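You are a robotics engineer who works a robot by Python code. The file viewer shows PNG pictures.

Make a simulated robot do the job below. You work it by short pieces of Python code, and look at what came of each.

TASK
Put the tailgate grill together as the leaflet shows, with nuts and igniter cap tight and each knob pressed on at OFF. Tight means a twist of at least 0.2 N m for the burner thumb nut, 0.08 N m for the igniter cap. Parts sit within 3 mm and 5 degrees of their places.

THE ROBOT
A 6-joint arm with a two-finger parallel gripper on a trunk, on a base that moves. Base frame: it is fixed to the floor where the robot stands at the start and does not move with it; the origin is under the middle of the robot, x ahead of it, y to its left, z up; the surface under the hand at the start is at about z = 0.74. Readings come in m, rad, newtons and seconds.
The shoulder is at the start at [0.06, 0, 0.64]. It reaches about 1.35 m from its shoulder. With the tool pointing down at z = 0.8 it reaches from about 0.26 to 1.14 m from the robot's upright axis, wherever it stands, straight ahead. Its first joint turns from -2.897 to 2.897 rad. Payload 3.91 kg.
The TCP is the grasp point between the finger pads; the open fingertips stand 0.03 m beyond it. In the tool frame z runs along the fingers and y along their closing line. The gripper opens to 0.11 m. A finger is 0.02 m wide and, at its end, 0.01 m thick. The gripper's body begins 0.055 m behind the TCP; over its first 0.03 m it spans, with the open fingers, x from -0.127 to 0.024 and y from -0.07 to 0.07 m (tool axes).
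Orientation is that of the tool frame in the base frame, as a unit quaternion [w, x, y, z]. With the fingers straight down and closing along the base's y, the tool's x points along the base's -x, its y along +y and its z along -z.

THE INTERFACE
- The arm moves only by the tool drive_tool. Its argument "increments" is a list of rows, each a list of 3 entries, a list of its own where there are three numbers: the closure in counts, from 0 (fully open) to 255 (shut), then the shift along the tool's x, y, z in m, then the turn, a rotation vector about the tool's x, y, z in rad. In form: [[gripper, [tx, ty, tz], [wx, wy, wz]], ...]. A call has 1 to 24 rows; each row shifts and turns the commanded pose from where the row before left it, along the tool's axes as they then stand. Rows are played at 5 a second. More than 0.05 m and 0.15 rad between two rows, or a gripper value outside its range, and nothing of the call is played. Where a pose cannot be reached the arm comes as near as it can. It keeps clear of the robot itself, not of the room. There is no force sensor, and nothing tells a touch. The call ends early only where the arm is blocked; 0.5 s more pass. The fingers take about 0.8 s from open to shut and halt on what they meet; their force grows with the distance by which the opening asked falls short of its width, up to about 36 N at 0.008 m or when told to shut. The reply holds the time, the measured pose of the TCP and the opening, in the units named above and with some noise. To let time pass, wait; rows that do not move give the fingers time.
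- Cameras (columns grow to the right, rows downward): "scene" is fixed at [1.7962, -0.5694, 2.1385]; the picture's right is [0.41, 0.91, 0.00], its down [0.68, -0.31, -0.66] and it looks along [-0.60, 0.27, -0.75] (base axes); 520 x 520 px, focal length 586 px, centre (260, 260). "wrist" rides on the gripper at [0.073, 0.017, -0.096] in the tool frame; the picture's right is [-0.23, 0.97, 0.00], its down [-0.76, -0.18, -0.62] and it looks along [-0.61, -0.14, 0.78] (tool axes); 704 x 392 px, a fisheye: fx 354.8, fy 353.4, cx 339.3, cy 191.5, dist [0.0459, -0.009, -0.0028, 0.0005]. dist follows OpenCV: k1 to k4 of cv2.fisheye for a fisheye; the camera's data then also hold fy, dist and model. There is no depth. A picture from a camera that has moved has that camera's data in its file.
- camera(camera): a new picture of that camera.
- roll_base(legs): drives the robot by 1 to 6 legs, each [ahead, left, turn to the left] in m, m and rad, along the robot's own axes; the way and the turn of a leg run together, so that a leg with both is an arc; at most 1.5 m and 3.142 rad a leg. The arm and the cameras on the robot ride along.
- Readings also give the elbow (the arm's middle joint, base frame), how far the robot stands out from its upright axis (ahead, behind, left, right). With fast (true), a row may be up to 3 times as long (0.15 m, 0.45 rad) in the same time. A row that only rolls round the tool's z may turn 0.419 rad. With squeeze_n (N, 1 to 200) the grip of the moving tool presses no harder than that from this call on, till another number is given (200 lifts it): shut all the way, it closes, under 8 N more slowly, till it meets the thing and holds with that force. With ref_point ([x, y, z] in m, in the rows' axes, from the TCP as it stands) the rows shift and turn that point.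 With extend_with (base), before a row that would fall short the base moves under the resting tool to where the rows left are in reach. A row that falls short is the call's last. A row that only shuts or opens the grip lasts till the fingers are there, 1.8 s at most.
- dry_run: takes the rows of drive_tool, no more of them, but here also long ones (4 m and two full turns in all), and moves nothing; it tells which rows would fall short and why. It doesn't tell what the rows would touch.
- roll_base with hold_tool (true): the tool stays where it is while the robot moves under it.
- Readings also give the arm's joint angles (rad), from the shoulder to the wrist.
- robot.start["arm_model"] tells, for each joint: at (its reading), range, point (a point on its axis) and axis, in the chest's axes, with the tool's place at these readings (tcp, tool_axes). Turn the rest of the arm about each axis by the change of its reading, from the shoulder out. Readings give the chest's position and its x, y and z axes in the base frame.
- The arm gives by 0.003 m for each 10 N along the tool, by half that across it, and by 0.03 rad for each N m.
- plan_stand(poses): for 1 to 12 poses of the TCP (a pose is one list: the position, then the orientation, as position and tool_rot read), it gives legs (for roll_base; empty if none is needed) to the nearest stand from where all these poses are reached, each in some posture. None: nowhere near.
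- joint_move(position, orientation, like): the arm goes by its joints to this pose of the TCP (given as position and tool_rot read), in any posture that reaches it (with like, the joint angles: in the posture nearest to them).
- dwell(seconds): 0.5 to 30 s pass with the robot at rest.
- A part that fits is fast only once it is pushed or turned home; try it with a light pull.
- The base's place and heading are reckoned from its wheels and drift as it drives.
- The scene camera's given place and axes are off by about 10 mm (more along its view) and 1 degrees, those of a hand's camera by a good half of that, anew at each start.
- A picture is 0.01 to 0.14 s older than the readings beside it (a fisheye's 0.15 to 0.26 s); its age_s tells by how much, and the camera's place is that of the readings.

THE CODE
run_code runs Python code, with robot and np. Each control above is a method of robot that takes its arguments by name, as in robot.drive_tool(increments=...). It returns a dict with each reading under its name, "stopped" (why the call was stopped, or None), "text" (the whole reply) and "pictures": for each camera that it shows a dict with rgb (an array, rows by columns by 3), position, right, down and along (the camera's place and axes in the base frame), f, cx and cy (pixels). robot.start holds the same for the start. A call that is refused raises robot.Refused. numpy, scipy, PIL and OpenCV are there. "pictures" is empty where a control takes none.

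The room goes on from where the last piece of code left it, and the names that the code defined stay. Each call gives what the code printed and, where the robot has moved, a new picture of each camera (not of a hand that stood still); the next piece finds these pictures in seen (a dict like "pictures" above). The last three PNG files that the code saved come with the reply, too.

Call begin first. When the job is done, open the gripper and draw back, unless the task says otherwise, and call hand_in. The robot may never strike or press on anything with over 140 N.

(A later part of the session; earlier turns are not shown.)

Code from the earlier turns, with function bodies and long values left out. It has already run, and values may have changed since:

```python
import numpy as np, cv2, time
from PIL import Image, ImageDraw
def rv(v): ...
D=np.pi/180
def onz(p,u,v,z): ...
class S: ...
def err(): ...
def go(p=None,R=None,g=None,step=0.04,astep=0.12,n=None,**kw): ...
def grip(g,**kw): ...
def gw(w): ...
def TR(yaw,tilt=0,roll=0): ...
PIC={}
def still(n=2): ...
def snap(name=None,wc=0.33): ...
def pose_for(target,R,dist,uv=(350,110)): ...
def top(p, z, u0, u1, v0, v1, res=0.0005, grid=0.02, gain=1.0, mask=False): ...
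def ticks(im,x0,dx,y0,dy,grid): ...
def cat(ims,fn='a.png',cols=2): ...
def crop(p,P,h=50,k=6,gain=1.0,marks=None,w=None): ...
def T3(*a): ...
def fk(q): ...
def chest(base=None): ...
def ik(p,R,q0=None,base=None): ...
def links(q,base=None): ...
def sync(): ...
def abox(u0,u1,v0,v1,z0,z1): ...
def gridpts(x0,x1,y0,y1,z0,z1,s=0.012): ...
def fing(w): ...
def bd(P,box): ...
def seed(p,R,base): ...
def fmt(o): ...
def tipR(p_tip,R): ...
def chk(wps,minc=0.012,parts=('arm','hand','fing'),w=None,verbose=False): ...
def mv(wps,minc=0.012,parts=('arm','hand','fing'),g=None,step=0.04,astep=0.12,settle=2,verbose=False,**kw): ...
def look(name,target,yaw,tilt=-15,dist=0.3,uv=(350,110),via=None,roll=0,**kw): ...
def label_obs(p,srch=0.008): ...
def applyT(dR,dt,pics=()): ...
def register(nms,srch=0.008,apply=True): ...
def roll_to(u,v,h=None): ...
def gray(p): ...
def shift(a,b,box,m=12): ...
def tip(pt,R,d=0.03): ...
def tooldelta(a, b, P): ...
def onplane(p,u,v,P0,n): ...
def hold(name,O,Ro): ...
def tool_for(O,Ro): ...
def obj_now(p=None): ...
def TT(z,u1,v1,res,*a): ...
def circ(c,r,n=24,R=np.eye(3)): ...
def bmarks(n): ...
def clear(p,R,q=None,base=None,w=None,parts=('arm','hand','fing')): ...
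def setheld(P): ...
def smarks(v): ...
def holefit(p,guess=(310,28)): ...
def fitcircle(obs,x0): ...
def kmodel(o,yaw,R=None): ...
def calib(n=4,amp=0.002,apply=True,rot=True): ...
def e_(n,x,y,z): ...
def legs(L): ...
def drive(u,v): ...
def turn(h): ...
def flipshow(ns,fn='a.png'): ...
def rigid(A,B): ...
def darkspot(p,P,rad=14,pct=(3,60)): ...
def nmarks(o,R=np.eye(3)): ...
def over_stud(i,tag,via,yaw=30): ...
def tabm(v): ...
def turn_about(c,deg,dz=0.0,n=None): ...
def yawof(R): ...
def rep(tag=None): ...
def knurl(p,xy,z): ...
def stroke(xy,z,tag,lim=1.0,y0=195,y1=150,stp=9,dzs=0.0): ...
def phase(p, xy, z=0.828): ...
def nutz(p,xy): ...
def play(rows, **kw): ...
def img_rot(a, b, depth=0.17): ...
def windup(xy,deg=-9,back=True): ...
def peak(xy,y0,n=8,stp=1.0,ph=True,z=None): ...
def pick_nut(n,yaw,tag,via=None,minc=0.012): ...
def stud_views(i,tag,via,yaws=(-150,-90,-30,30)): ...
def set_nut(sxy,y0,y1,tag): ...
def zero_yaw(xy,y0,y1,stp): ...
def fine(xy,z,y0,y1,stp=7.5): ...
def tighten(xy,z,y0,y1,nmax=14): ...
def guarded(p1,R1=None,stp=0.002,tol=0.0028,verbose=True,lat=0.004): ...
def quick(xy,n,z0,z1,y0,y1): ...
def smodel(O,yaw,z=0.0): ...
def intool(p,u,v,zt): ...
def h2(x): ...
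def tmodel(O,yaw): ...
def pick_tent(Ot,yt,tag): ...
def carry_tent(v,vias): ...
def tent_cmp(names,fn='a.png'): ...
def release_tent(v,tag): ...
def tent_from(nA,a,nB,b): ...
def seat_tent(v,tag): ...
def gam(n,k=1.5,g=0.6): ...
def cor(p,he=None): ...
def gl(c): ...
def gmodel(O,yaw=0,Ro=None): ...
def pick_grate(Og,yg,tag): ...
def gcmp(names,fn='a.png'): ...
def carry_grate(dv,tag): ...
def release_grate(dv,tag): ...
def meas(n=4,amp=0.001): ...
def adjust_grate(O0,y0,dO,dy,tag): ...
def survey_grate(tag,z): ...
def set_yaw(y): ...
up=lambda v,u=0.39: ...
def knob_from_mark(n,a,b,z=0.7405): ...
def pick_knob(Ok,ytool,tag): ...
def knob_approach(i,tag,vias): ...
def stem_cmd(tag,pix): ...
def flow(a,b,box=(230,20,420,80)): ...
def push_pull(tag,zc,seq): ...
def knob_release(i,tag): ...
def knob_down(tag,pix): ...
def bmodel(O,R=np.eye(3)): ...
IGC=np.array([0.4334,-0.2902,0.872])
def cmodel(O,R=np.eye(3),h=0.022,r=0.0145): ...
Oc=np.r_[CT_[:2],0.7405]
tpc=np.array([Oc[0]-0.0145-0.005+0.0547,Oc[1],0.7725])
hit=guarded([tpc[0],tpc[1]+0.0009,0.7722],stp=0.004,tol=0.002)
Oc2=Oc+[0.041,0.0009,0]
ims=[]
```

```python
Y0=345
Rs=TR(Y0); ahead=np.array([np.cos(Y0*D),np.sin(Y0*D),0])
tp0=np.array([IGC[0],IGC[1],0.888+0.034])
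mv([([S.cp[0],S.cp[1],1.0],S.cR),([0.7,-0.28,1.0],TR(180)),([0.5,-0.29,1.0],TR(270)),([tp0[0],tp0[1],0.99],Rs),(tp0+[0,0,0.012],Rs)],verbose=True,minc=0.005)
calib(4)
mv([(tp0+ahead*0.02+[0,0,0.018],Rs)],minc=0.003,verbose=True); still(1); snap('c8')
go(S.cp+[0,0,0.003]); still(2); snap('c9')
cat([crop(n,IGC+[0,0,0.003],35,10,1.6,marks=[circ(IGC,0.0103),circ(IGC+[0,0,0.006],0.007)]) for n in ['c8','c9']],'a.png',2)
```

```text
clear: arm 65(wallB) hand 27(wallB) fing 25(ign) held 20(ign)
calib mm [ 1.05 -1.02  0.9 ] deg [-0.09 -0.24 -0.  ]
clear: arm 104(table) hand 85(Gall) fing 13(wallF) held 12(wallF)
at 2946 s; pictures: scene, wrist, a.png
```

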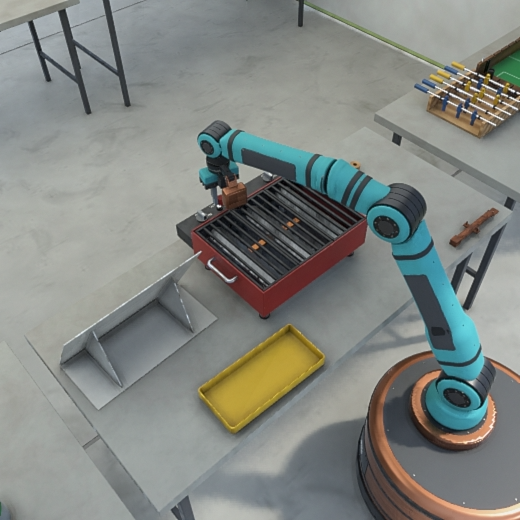

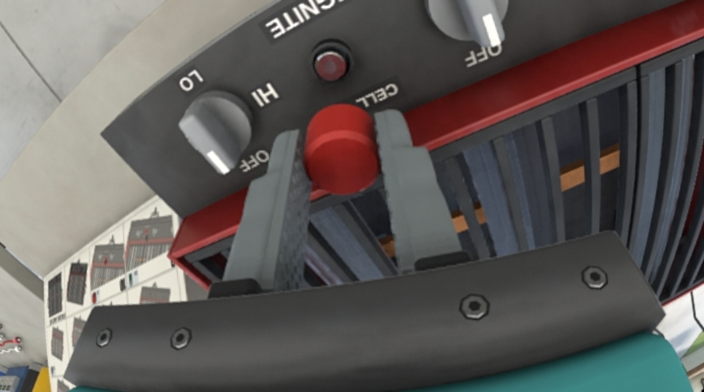

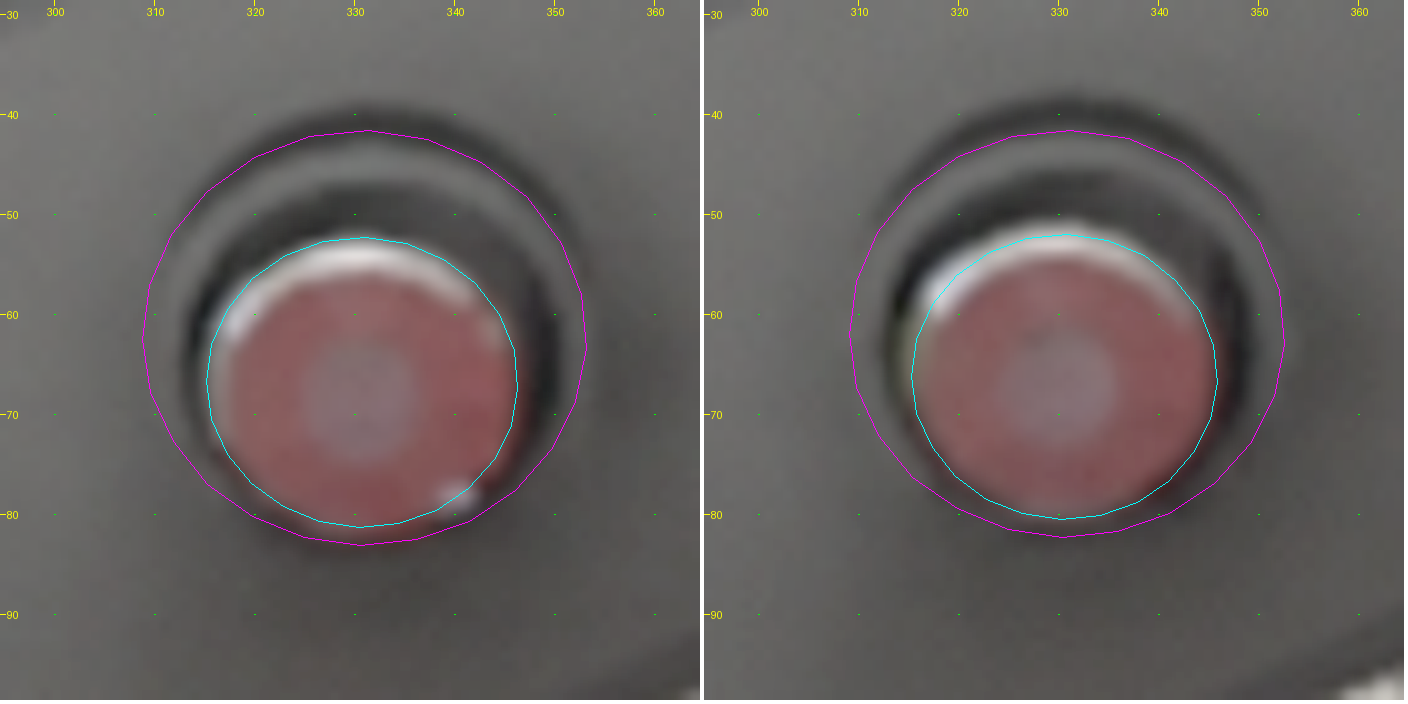

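```python
out=[]
for n,(a,b) in [('c8',(331.5,63.8)),('c9',(330.7,62.5))]:
    p=PIC[n]; out.append(onz(p,a,b,0.873)-p['fp']+p['cp'])
print(np.round(np.array(out)*1000,2)); Ps=(np.mean(out,0)+IGC)/2; cxy=Ps[:2].copy()
go([cxy[0],cxy[1],S.cp[2]],step=0.007); go([cxy[0],cxy[1],0.918],step=0.007); still(1); calib(4)
hit=guarded([cxy[0],cxy[1],0.898],stp=0.001,tol=0.0016); snap('c10'); print(hit,obj_now('c10')[0])
cat([crop('c10',(342,130),70,6,1.3)],'a.png',1)
```

```text
[[ 433.09 -289.96  873.06]
 [ 433.24 -290.52  872.91]]
calib mm [-0.81  0.34  0.35] deg [-0.06 -0.16  0.  ]
cmd 433.3 -290.2 917.0 | err -0.0 -0.6 0.1 | rot -0.07 -0.13 -0.02 | w 28.0
cmd 433.3 -290.2 916.1 | err 1.2 -0.3 -0.4 | rot -0.04 -0.16 -0.03 | w 28.0
cmd 433.3 -290.2 915.1 | err 0.8 0.5 -0.2 | rot -0.04 -0.10 -0.02 | w 28.0
cmd 433.3 -290.2 914.2 | err 0.3 -0.3 -0.9 | rot -0.01 -0.09 -0.05 | w 28.0
cmd 433.3 -290.2 913.2 | err 0.0 -0.3 -0.0 | rot -0.05 -0.14 -0.00 | w 28.0
cmd 433.3 -290.2 912.3 | err 0.2 -0.4 -0.5 | rot -0.01 -0.16 -0.03 | w 28.0
cmd 433.3 -290.2 911.3 | err 0.5 0.1 0.0 | rot -0.00 -0.10 0.06 | w 28.0
cmd 433.3 -290.2 910.4 | err 0.7 0.2 0.3 | rot -0.05 -0.16 -0.04 | w 28.0
cmd 433.3 -290.2 909.4 | err 0.6 0.8 0.2 | rot -0.03 -0.13 0.01 | w 28.0
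cmd 433.3 -290.2 908.5 | err 1.6 0.4 -0.5 | rot -0.01 -0.10 0.01 | w 28.0
cmd 433.3 -290.2 907.5 | err 0.6 0.1 -0.1 | rot -0.04 -0.15 -0.01 | w 28.0
cmd 433.3 -290.2 906.6 | err 1.0 0.8 -0.3 | rot -0.13 0.08 0.01 | w 28.0
cmd 433.3 -290.2 905.6 | err 0.2 -0.2 -0.4 | rot -0.03 0.07 -0.01 | w 28.0
cmd 433.3 -290.2 904.6 | err 0.2 0.1 -0.7 | rot -0.02 -0.10 -0.02 | w 28.0
cmd 433.3 -290.2 903.7 | err 0.2 0.0 0.2 | rot -0.03 -0.11 -0.02 | w 28.0
cmd 433.3 -290.2 902.7 | err 0.2 0.1 1.2 | rot -0.09 -0.09 -0.02 | w 28.0
cmd 433.3 -290.2 901.8 | err 0.2 0.1 2.1 | rot -0.11 -0.06 -0.01 | w 28.0
True [ 0.4335 -0.2902  0.8693]
at 2967 s; pictures: scene, wrist, a.png
```

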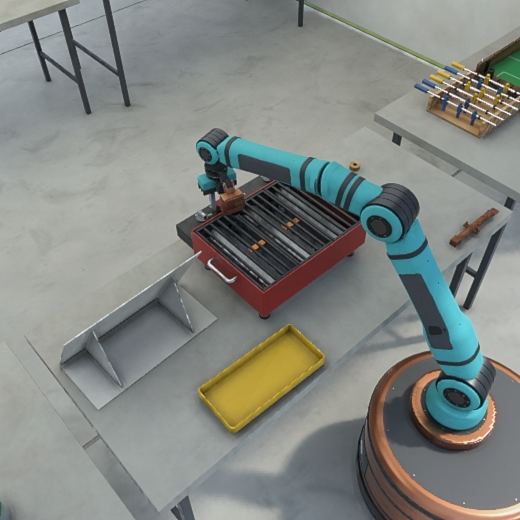

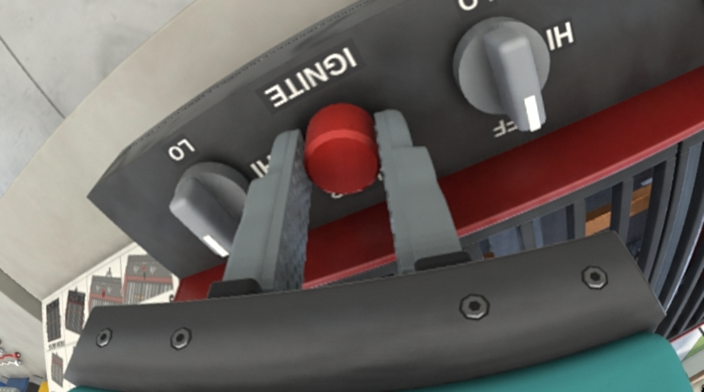

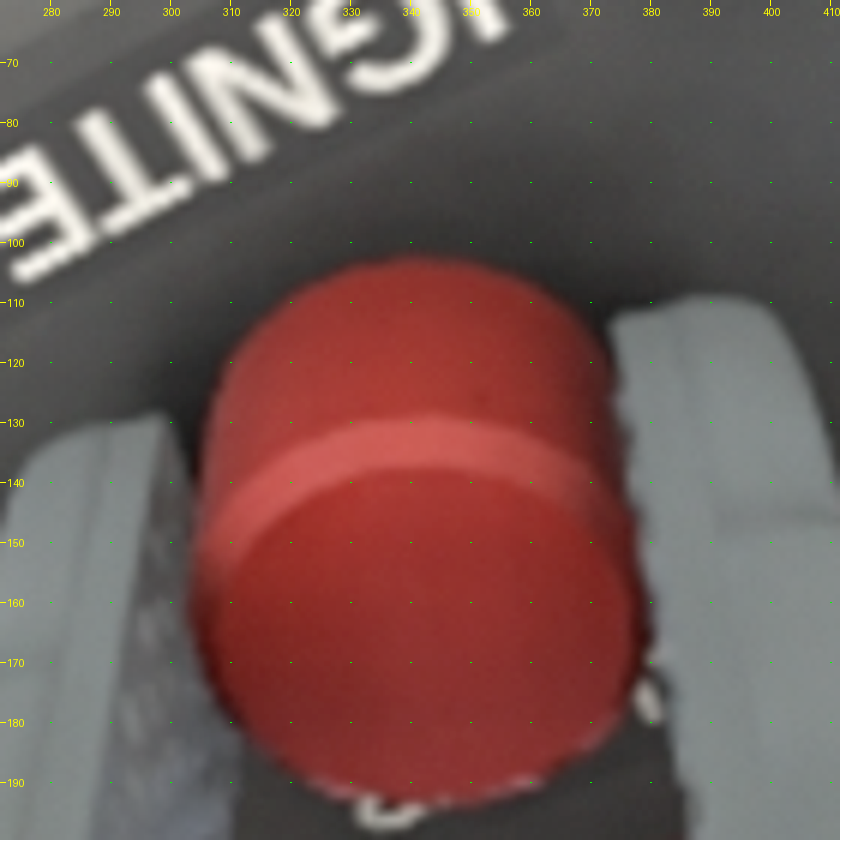

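```python
grip(255,squeeze_n=20); still(2)
go([S.cp[0],S.cp[1],0.9025]); still(1)
CL=[]
def cap_turn(n,stp=15,lim=0.55):
    for i in range(n):
        zs=[c[1] for c in CL[-3:]]
        dz=0.0 if len(zs)<2 else float(np.clip(np.mean(zs)-0.0013-S.cp[2],-0.0004,0.0003))
        turn_about(cxy,-stp,dz,n=3); still(1); e,a=rep('ct%d'%len(CL)); CL.append((yawof(S.cR),S.mp[2],a[2],S.w))
        if a[2]>lim or np.linalg.norm(e[:2])>3: print('stop'); return True
    return False
cap_turn(12)
```

```text
yaw 330.0 cmdz 902.5 z 904.2 | err 0.9 -0.5 1.7 | rot -0.13 -0.07 0.10 | w 28.1 q7 -2.377
yaw 315.0 cmdz 902.5 z 904.4 | err 0.2 0.9 1.9 | rot -0.07 -0.04 0.32 | w 28.1 q7 -2.115
yaw 300.0 cmdz 902.8 z 904.1 | err -0.0 -0.2 1.3 | rot 0.00 0.02 0.09 | w 28.1 q7 -1.852
yaw 285.0 cmdz 902.9 z 904.0 | err 0.0 -0.0 1.1 | rot -0.05 -0.03 0.29 | w 28.1 q7 -1.592
yaw 269.9 cmdz 902.9 z 904.0 | err 0.3 0.3 1.1 | rot -0.08 -0.01 0.24 | w 28.1 q7 -1.330
yaw 254.9 cmdz 902.7 z 903.8 | err 0.1 0.1 1.1 | rot -0.01 -0.08 0.30 | w 28.1 q7 -1.070
yaw 239.9 cmdz 902.6 z 903.9 | err 0.3 -0.4 1.3 | rot -0.06 -0.03 0.32 | w 28.1 q7 -0.806
yaw 224.9 cmdz 902.6 z 903.8 | err 0.0 -0.8 1.2 | rot 0.07 -0.01 0.44 | w 28.1 q7 -0.546
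yaw 209.9 cmdz 902.5 z 904.2 | err 0.1 -0.8 1.7 | rot 0.05 0.03 0.26 | w 28.1 q7 -0.281
yaw 194.9 cmdz 902.7 z 903.9 | err -0.0 -0.3 1.1 | rot 0.00 0.07 0.27 | w 28.1 q7 -0.023
yaw 179.9 cmdz 902.6 z 904.1 | err 0.3 -0.5 1.5 | rot 0.09 0.08 0.47 | w 28.1 q7 0.239
yaw 164.9 cmdz 902.7 z 903.5 | err -0.3 -0.1 0.8 | rot 0.02 0.04 -0.02 | w 28.1 q7 0.508
at 2984 s; pictures: scene, wrist
```

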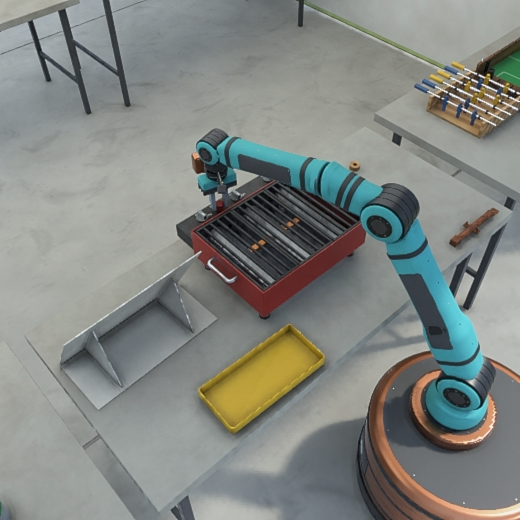

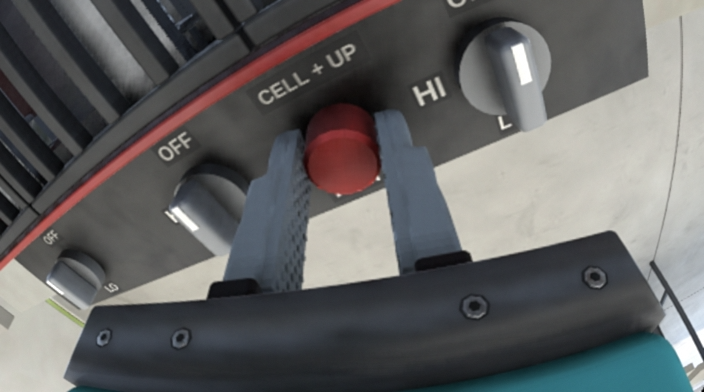

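```python
cap_turn(9)
```

```text
yaw 149.9 cmdz 902.5 z 904.0 | err 0.5 -0.2 1.4 | rot 0.02 0.01 0.50 | w 28.1 q7 0.763
yaw 134.8 cmdz 902.5 z 903.4 | err 0.8 0.1 0.9 | rot 0.10 0.08 0.26 | w 28.1 q7 1.030
yaw 119.8 cmdz 902.3 z 903.3 | err 0.2 0.2 0.9 | rot 0.08 0.00 0.43 | w 28.1 q7 1.286
yaw 104.8 cmdz 902.2 z 903.6 | err 0.2 0.3 1.4 | rot 0.04 -0.03 0.39 | w 28.1 q7 1.550
yaw 89.8 cmdz 902.1 z 903.3 | err 0.2 0.2 1.1 | rot 0.10 -0.03 0.21 | w 28.1 q7 1.813
yaw 74.8 cmdz 902.1 z 903.4 | err 0.3 0.4 1.2 | rot 0.06 -0.10 0.58 | w 28.1 q7 2.072
stop
at 2992 s; pictures: scene, wrist
```

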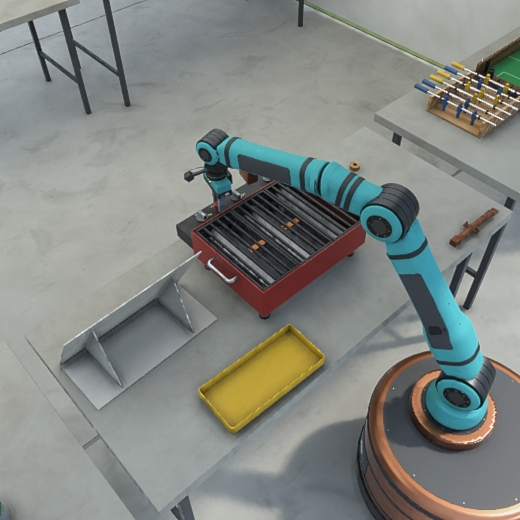

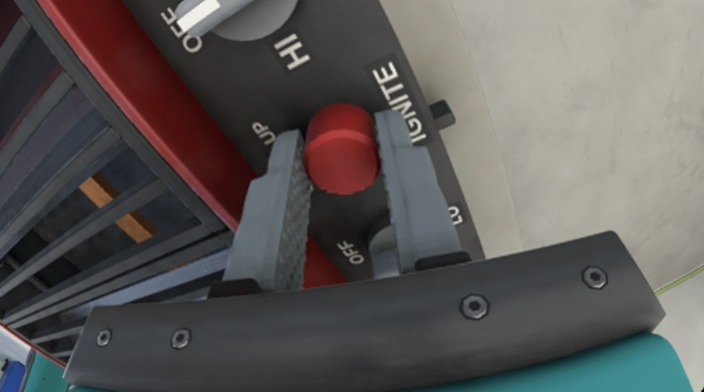

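```python
def capim(n,k=6):
    a=PIC[n]['rgb'][98:200,298:388].astype(np.float32); g=a[...,0]
    h=cv2.GaussianBlur(g,(0,0),0.9)-cv2.GaussianBlur(g,(0,0),4)
    return Image.fromarray(np.clip(128+h*22,0,255).astype(np.uint8)).resize((90*k,102*k),Image.BICUBIC).convert('RGB')
cat([capim(n,5) for n in ['c7','c10','ct2','ct5','ct8','ct11','ct14','ct17']],'a.png',4)
```

```text
at 2992 s; pictures: a.png
```

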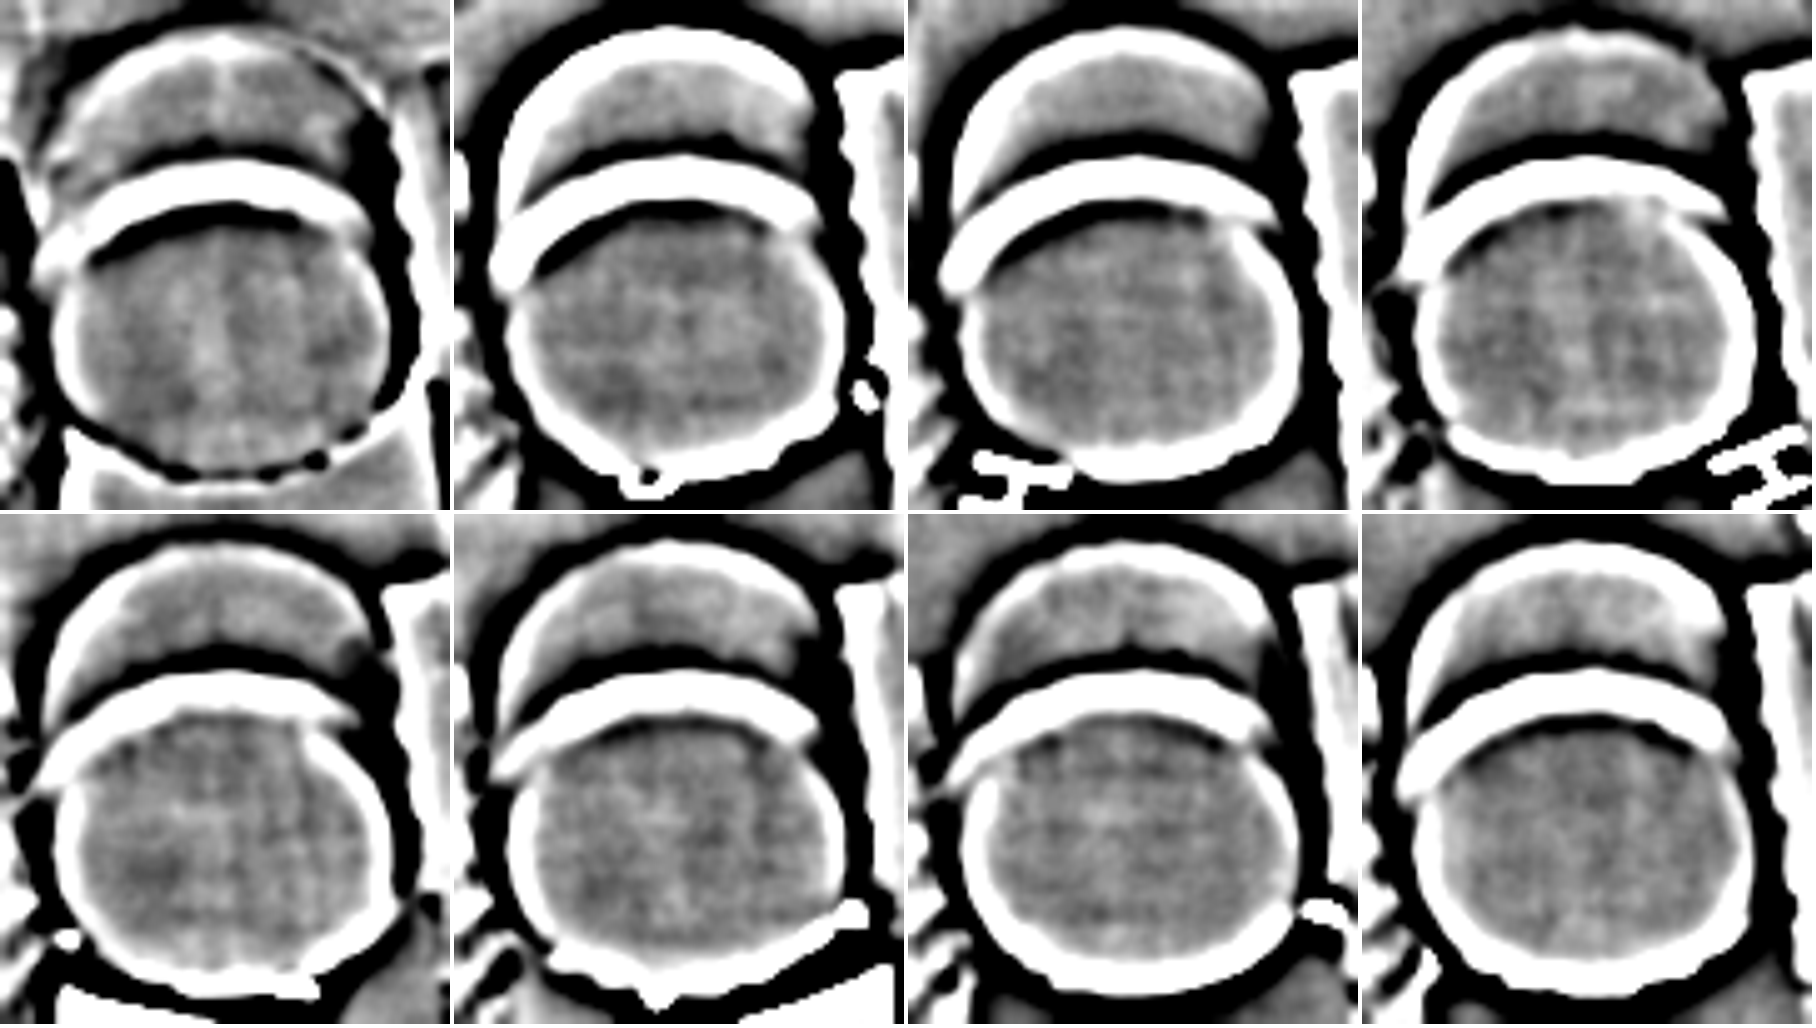

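```python
cap_turn(2,lim=0.9)
z0=S.cp[2]; pa=snap()
for dz in (0.0012,0.003,0.0012):
    go([S.cp[0],S.cp[1],z0+dz]); still(2); rep(); print(img_rot(pa,snap()))
pa=snap('cr0'); grip(gw(0.036)); still(3); pb=snap('cr1'); print('rebound',img_rot(pa,pb)); rep()
```

```text
yaw 59.8 cmdz 902.1 z 902.9 | err -0.1 0.5 0.7 | rot 0.05 -0.05 0.46 | w 28.1 q7 2.335
yaw 44.8 cmdz 901.8 z 903.1 | err 0.2 0.5 1.3 | rot 0.05 -0.02 0.19 | w 28.1 q7 2.601
yaw 44.8 cmdz 903.0 z 903.1 | err 0.2 0.5 0.1 | rot 0.05 -0.03 0.19 | w 28.1 q7 2.601
(array([-0.01, -0.01, -0.03]), array([0.01, 0.02, 0.  ]), 0.04)
yaw 44.8 cmdz 904.8 z 903.1 | err 0.2 0.5 -1.7 | rot 0.05 -0.03 0.19 | w 28.1 q7 2.601
(array([ 0.01, -0.03, -0.04]), array([-0.01,  0.01,  0.04]), 0.14)
yaw 44.8 cmdz 903.0 z 903.1 | err 0.2 0.5 0.1 | rot 0.05 -0.03 0.19 | w 28.1 q7 2.601
(array([-0.03,  0.04, -0.  ]), array([-0.01,  0.01, -0.02]), 0.2)
rebound (array([ 0.07, -0.03,  0.06]), array([0.3 , 0.62, 0.34]), 0.34)
yaw 44.8 cmdz 903.0 z 902.5 | err -0.0 0.4 -0.5 | rot 0.12 -0.09 0.22 | w 36.1 q7 2.601
at 2999 s; pictures: scene, wrist
```

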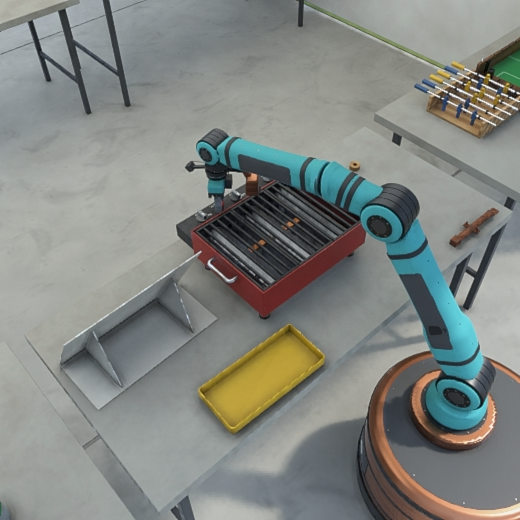

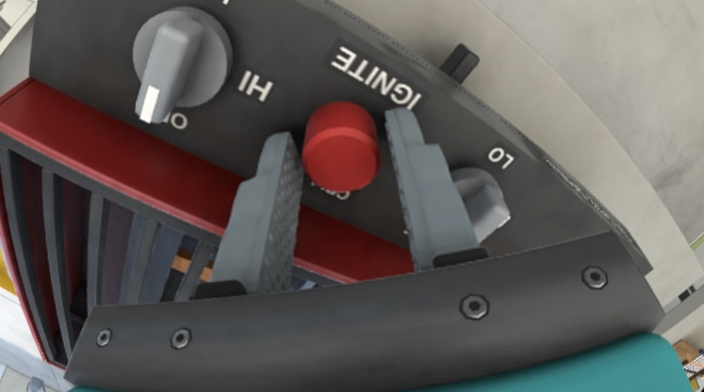

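```python
def cap_stroke(tag,n=20,lim=0.75,sq=20):
    turn_about(cxy,345-yawof(S.cR)%360,0,n=40); still(1)
    go([cxy[0],cxy[1],0.9035],TR(345)); still(2); snap(tag+'o')
    turn_about(cxy,-5,0,n=1); grip(255,squeeze_n=sq); still(3); print('w',S.w); CL.clear()
    return cap_turn(n,lim=lim)
cap_stroke('cs2')
```

```text
w 0.0282
yaw 325.0 cmdz 903.5 z 903.6 | err 0.4 0.5 0.0 | rot -0.08 -0.05 0.71 | w 28.2 q7 -2.300
yaw 310.0 cmdz 903.5 z 903.6 | err 0.5 0.3 0.0 | rot -0.13 -0.03 0.46 | w 28.2 q7 -2.033
yaw 295.0 cmdz 903.1 z 903.2 | err 0.2 -0.1 0.1 | rot -0.08 0.18 0.67 | w 28.2 q7 -1.775
yaw 280.0 cmdz 902.7 z 903.3 | err 0.2 0.1 0.6 | rot 0.01 0.21 0.44 | w 28.2 q7 -1.508
yaw 265.0 cmdz 902.3 z 903.2 | err 0.4 0.4 0.8 | rot 0.06 0.11 0.56 | w 28.2 q7 -1.246
yaw 250.0 cmdz 901.9 z 903.1 | err 0.3 -0.2 1.2 | rot 0.11 0.12 0.68 | w 28.2 q7 -0.986
yaw 234.9 cmdz 901.9 z 902.5 | err 0.1 -0.4 0.6 | rot 0.21 0.17 0.60 | w 28.2 q7 -0.724
yaw 219.9 cmdz 901.6 z 902.9 | err 0.8 0.0 1.3 | rot 0.14 0.33 0.63 | w 28.2 q7 -0.463
yaw 204.9 cmdz 901.5 z 901.8 | err 0.8 -0.2 0.3 | rot 0.10 0.44 0.55 | w 28.2 q7 -0.199
yaw 189.9 cmdz 901.1 z 901.5 | err -0.1 0.1 0.4 | rot 0.22 0.23 0.76 | w 27.6 q7 0.059
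stop
at 3024 s; pictures: scene, wrist
```

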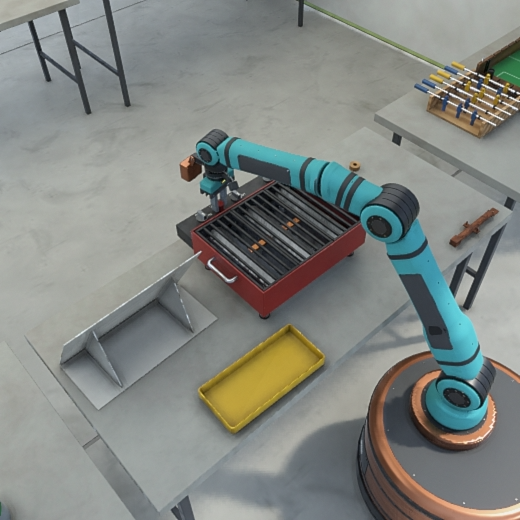

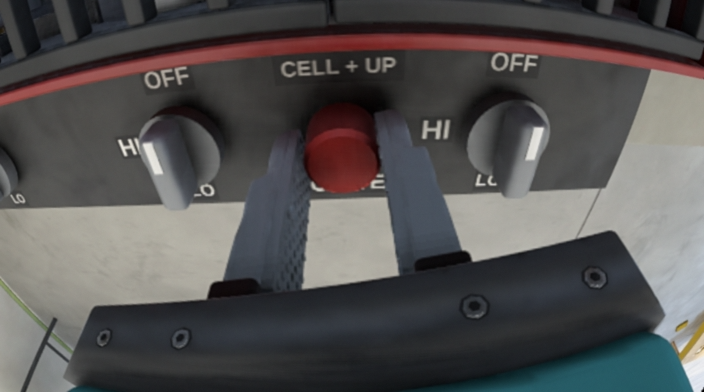

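```python
pa=snap('cr2'); grip(gw(0.036)); still(3); pb=snap('cr3'); print('rebound',img_rot(pa,pb)); rep()
cat([crop(n,(342,146),55,5,1.3) for n in ['ct0','ct6','ct7','ct8','ct9','cr3']],'a.png',3)
```

```text
rebound (array([-0.26,  0.1 , -0.01]), array([-0.5 ,  0.08, -1.39]), 0.16)
yaw 189.9 cmdz 901.1 z 900.8 | err 0.1 -0.4 -0.4 | rot 0.08 0.28 0.72 | w 35.9 q7 0.058
at 3026 s; pictures: scene, wrist, a.png
```

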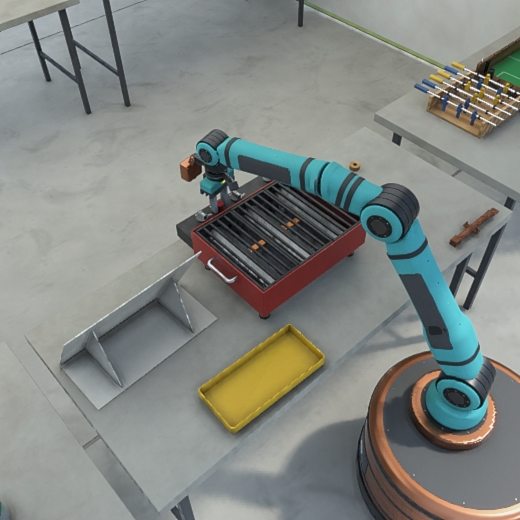

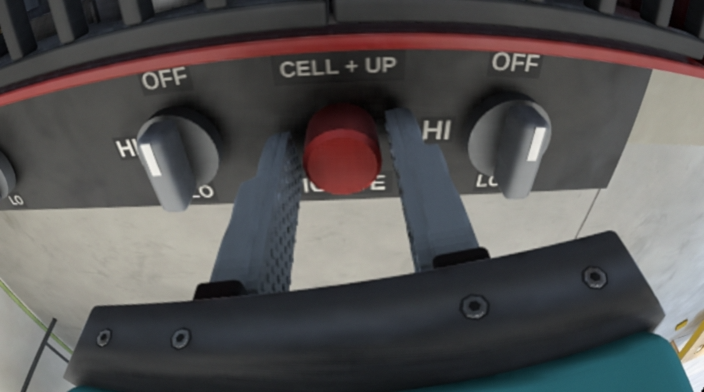

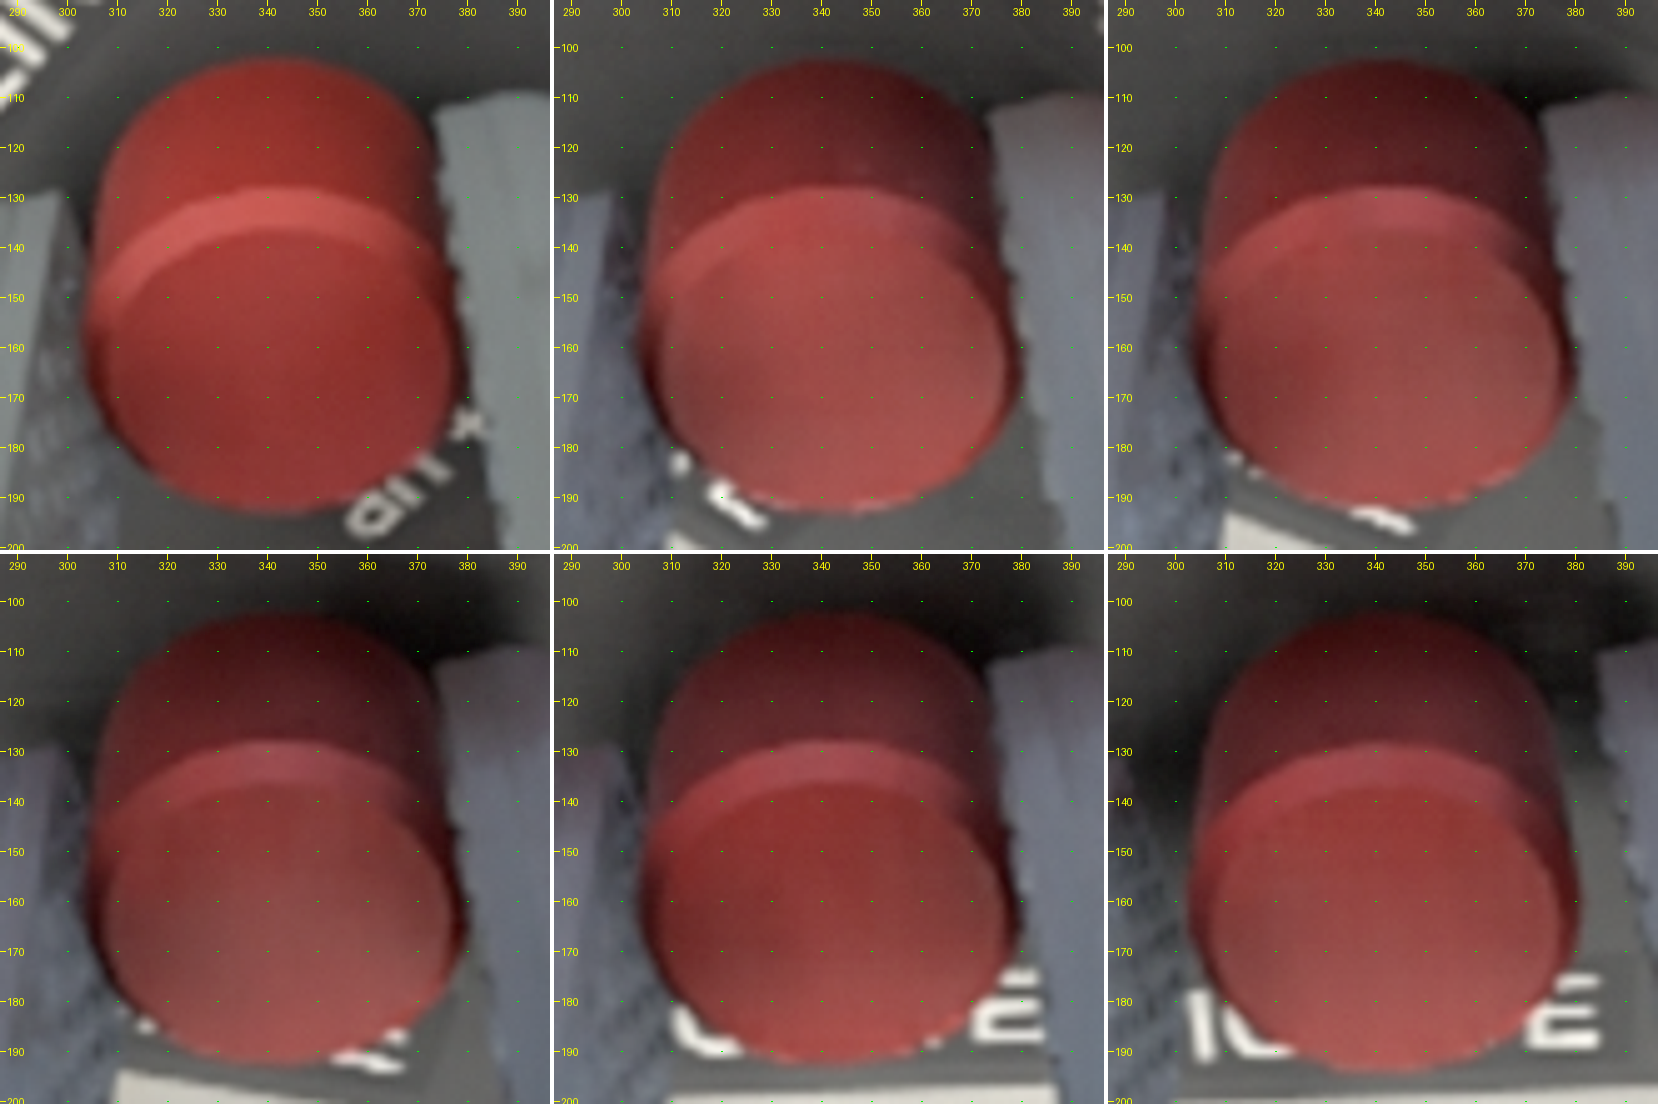

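```python
S.cR=rv(np.array([0.1,0.25,0.6])*D)@S.cR
go([cxy[0],cxy[1],0.9025],TR(190)); still(2); turn_about(cxy,-5,0,n=1); still(1); rep()
grip(255,squeeze_n=20); still(3); rep(); CL.clear()
cap_turn(10,lim=0.65)
```

```text
yaw 185.0 cmdz 902.5 z 901.9 | err 0.3 -0.8 -0.6 | rot 0.13 0.01 0.20 | w 35.9 q7 0.154
yaw 185.0 cmdz 902.5 z 902.2 | err -0.1 -0.3 -0.3 | rot 0.06 0.09 0.20 | w 28.4 q7 0.154
yaw 170.0 cmdz 902.5 z 902.7 | err 0.1 -0.2 0.1 | rot 0.02 0.32 0.11 | w 28.4 q7 0.415
yaw 155.0 cmdz 902.5 z 902.3 | err -0.3 -0.1 -0.3 | rot -0.03 0.28 0.10 | w 28.4 q7 0.679
yaw 140.0 cmdz 902.1 z 902.2 | err -0.2 -0.1 0.1 | rot 0.09 0.17 0.28 | w 28.4 q7 0.939
yaw 125.0 cmdz 901.7 z 902.6 | err -0.5 0.5 0.8 | rot 0.16 0.23 -0.23 | w 28.4 q7 1.210
yaw 109.9 cmdz 901.3 z 902.4 | err -0.1 0.5 1.0 | rot 0.02 0.07 -0.04 | w 28.4 q7 1.468
yaw 94.9 cmdz 901.1 z 902.4 | err -0.3 1.1 1.2 | rot 0.17 0.11 0.08 | w 28.4 q7 1.728
yaw 79.9 cmdz 901.1 z 902.5 | err 0.4 0.5 1.4 | rot 0.09 0.07 0.25 | w 28.4 q7 1.988
yaw 64.9 cmdz 901.1 z 902.3 | err 0.3 0.7 1.1 | rot 0.28 -0.02 0.28 | w 28.4 q7 2.248
yaw 49.9 cmdz 901.1 z 901.9 | err -0.1 0.5 0.7 | rot 0.28 -0.02 -0.04 | w 28.4 q7 2.517
yaw 34.9 cmdz 900.9 z 901.8 | err 0.3 0.1 0.9 | rot 0.07 -0.27 0.25 | w 28.4 q7 2.772
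at 3043 s; pictures: scene, wrist
```

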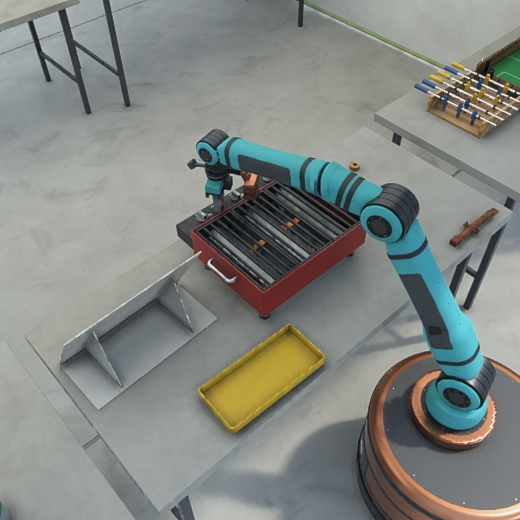

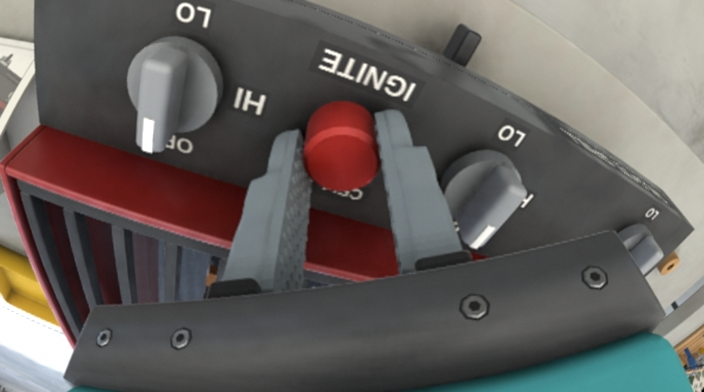

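```python
def cap_release(tag):
    go([S.cp[0],S.cp[1],np.mean([c[1] for c in CL[-2:]])]); still(2)
    pa=snap(tag+'a'); grip(gw(0.036)); still(3); pb=snap(tag+'b'); print('rebound',img_rot(pa,pb)); rep()
def cap_stroke(tag,n=20,lim=0.7,sq=20,z=0.9025):
    turn_about(cxy,345-yawof(S.cR)%360,0); still(1)
    go([cxy[0],cxy[1],z],TR(345)); still(2); snap(tag+'o'); L=[]
    for i in range(3):
        turn_about(cxy,-5,0,n=1); still(1); e,a=rep(); L.append(a)
    S.cR=rv(np.mean(L,0)*D)@S.cR; go(None,TR(330))
    grip(255,squeeze_n=sq); still(3); print('w',S.w); CL.clear()
    return cap_turn(n,lim=lim)
cap_release('cr4'); cap_stroke('cs3',n=19)
cat([crop(n,(342,130),75,5,1.3) for n in ['c10','cs2o','cs3o']],'a.png',2)
```

```text
rebound (array([ 0.02, -0.02, -0.  ]), array([-0.62, -0.16, -0.4 ]), 0.22)
yaw 34.9 cmdz 901.8 z 901.6 | err -0.1 -0.0 -0.2 | rot 0.17 -0.27 0.31 | w 35.4 q7 2.772
yaw 340.0 cmdz 902.5 z 900.8 | err -0.3 0.0 -1.7 | rot 0.05 -0.22 0.29 | w 35.4 q7 -2.553
yaw 335.0 cmdz 902.5 z 902.8 | err 0.3 -0.5 0.3 | rot -0.00 -0.26 0.32 | w 35.4 q7 -2.466
yaw 330.0 cmdz 902.5 z 902.5 | err -0.3 -0.7 0.0 | rot 0.04 -0.28 0.30 | w 35.4 q7 -2.379
w 0.0278
yaw 315.0 cmdz 902.5 z 902.4 | err 0.0 0.1 -0.1 | rot -0.17 0.17 -0.14 | w 27.8 q7 -2.110
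yaw 300.0 cmdz 902.5 z 902.2 | err 0.4 -0.0 -0.3 | rot -0.19 -0.00 -0.20 | w 27.8 q7 -1.847
yaw 284.9 cmdz 902.1 z 902.2 | err 0.7 0.4 0.1 | rot -0.17 -0.03 0.12 | w 27.8 q7 -1.590
yaw 269.9 cmdz 901.7 z 902.2 | err 0.7 0.3 0.5 | rot -0.07 0.10 0.06 | w 27.8 q7 -1.328
yaw 254.9 cmdz 901.3 z 902.2 | err 0.8 0.3 0.9 | rot -0.03 0.17 0.01 | w 27.8 q7 -1.063
yaw 239.9 cmdz 900.9 z 902.6 | err 0.2 0.4 1.7 | rot -0.04 0.23 0.24 | w 27.8 q7 -0.806
yaw 224.9 cmdz 901.1 z 901.6 | err 1.4 -0.2 0.5 | rot 0.05 0.34 0.40 | w 27.8 q7 -0.546
yaw 209.9 cmdz 900.9 z 902.4 | err 1.0 -0.2 1.5 | rot 0.05 0.35 0.46 | w 28.6 q7 -0.284
yaw 194.9 cmdz 900.9 z 901.6 | err 0.1 0.3 0.7 | rot 0.04 0.33 0.34 | w 28.6 q7 -0.023
yaw 179.9 cmdz 900.5 z 900.9 | err 0.7 0.2 0.4 | rot -0.04 0.30 0.66 | w 27.4 q7 0.236
yaw 164.9 cmdz 900.3 z 900.8 | err -0.7 0.8 0.4 | rot 0.03 0.30 0.43 | w 28.0 q7 0.501
yaw 149.8 cmdz 899.9 z 900.2 | err 0.9 0.7 0.3 | rot 0.08 0.19 0.77 | w 27.6 q7 0.757
stop
at 3082 s; pictures: scene, wrist, a.png
```

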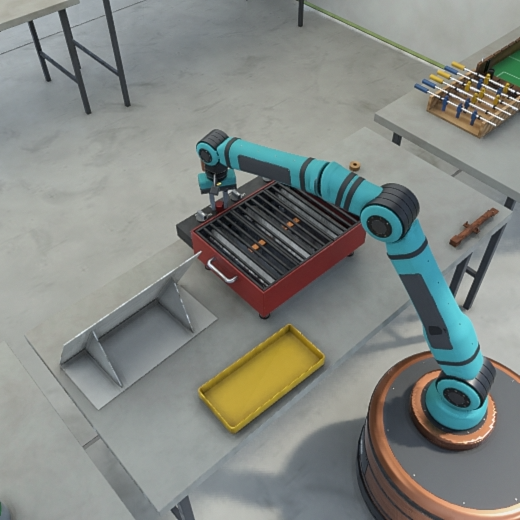

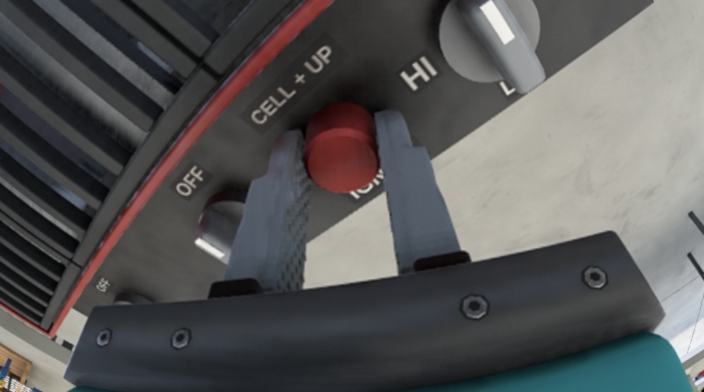

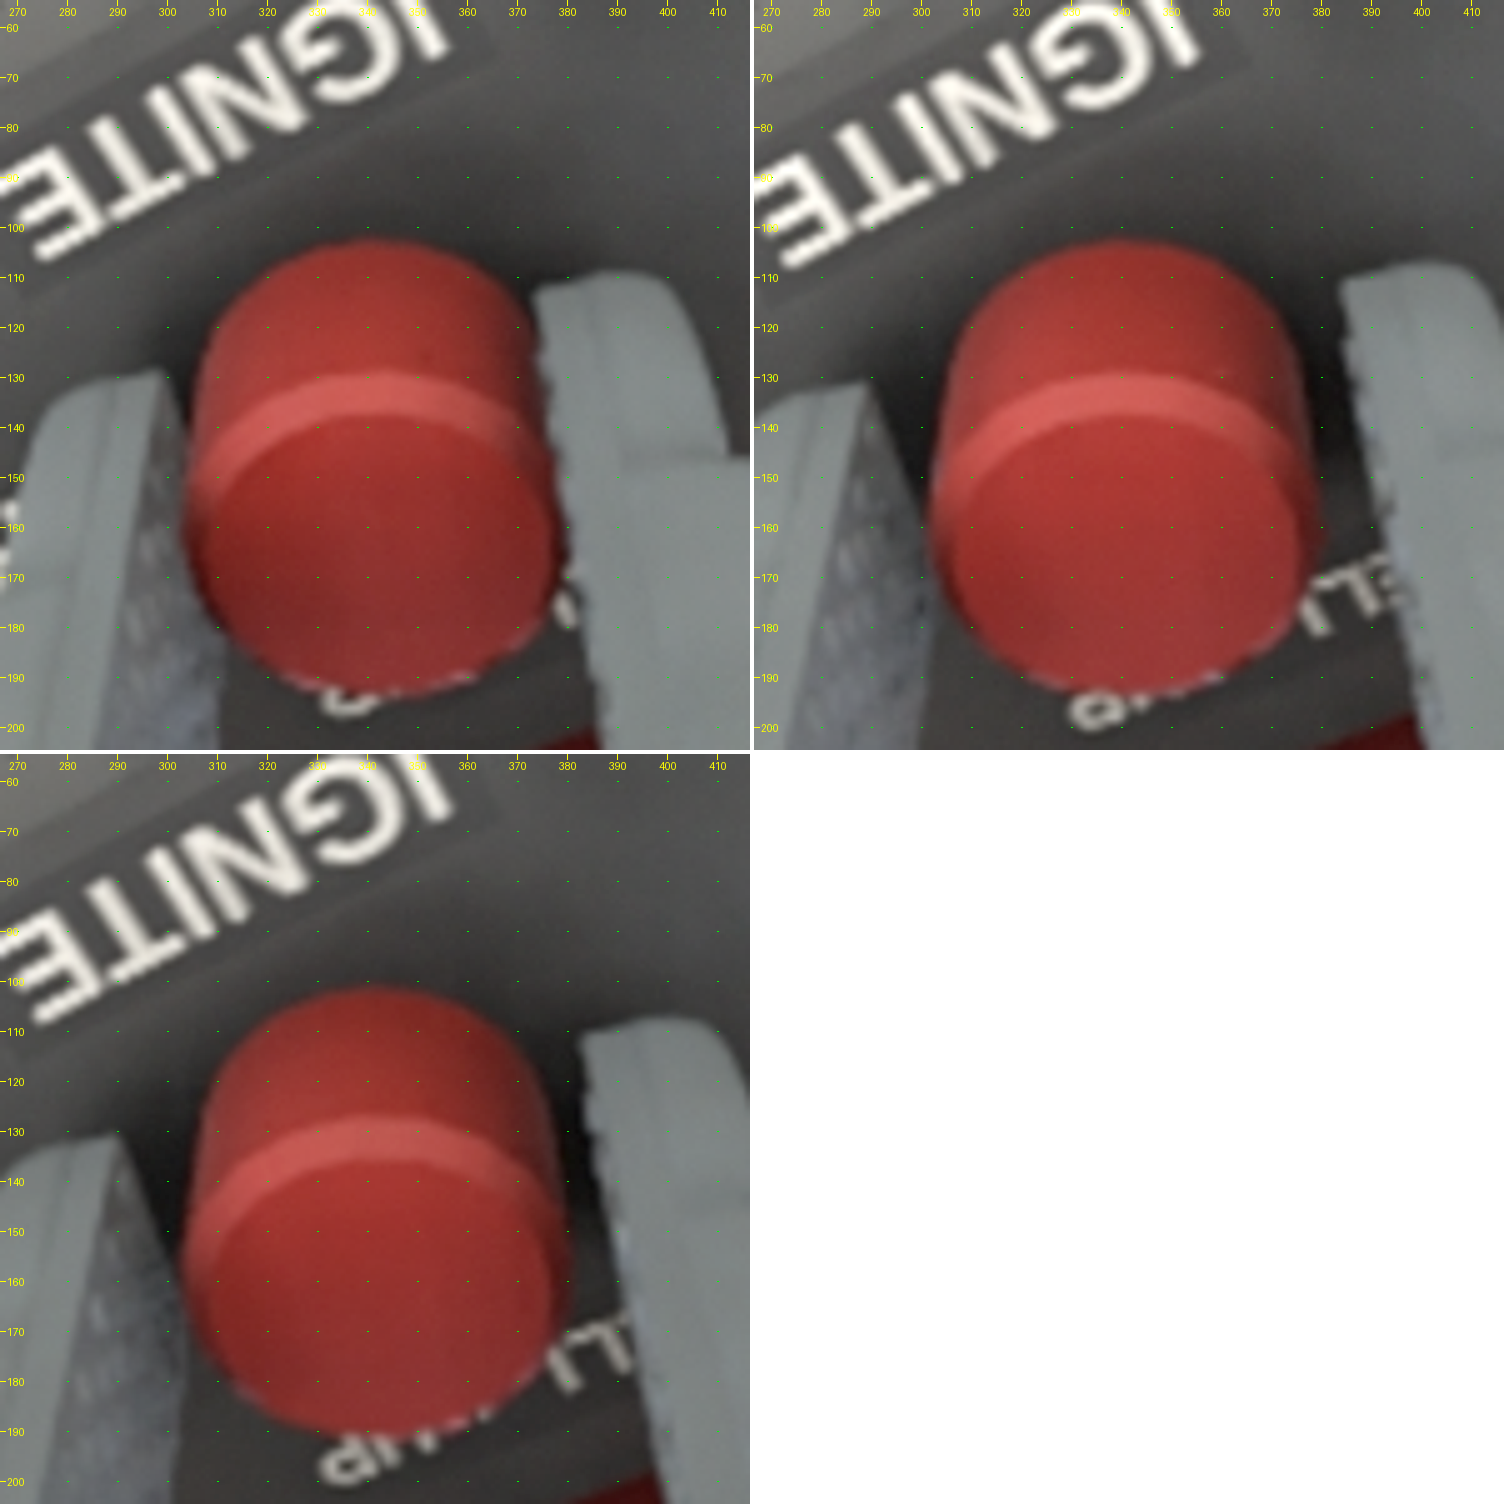

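```python
pa=snap('cr5a'); grip(gw(0.036)); still(3); pb=snap('cr5b'); print('rebound',img_rot(pa,pb)); rep()
cat([crop(n,(342,146),55,5,1.3) for n in ['ct3','ct5','ct7','ct9','ct11','cr5b']],'a.png',3)
```

```text
rebound (array([-0.2 ,  0.01, -0.35]), array([-0.12,  0.23, -0.74]), 0.79)
yaw 149.8 cmdz 899.9 z 899.7 | err -0.3 0.7 -0.2 | rot 0.20 0.05 0.17 | w 35.1 q7 0.768
at 3084 s; pictures: scene, wrist, a.png
```

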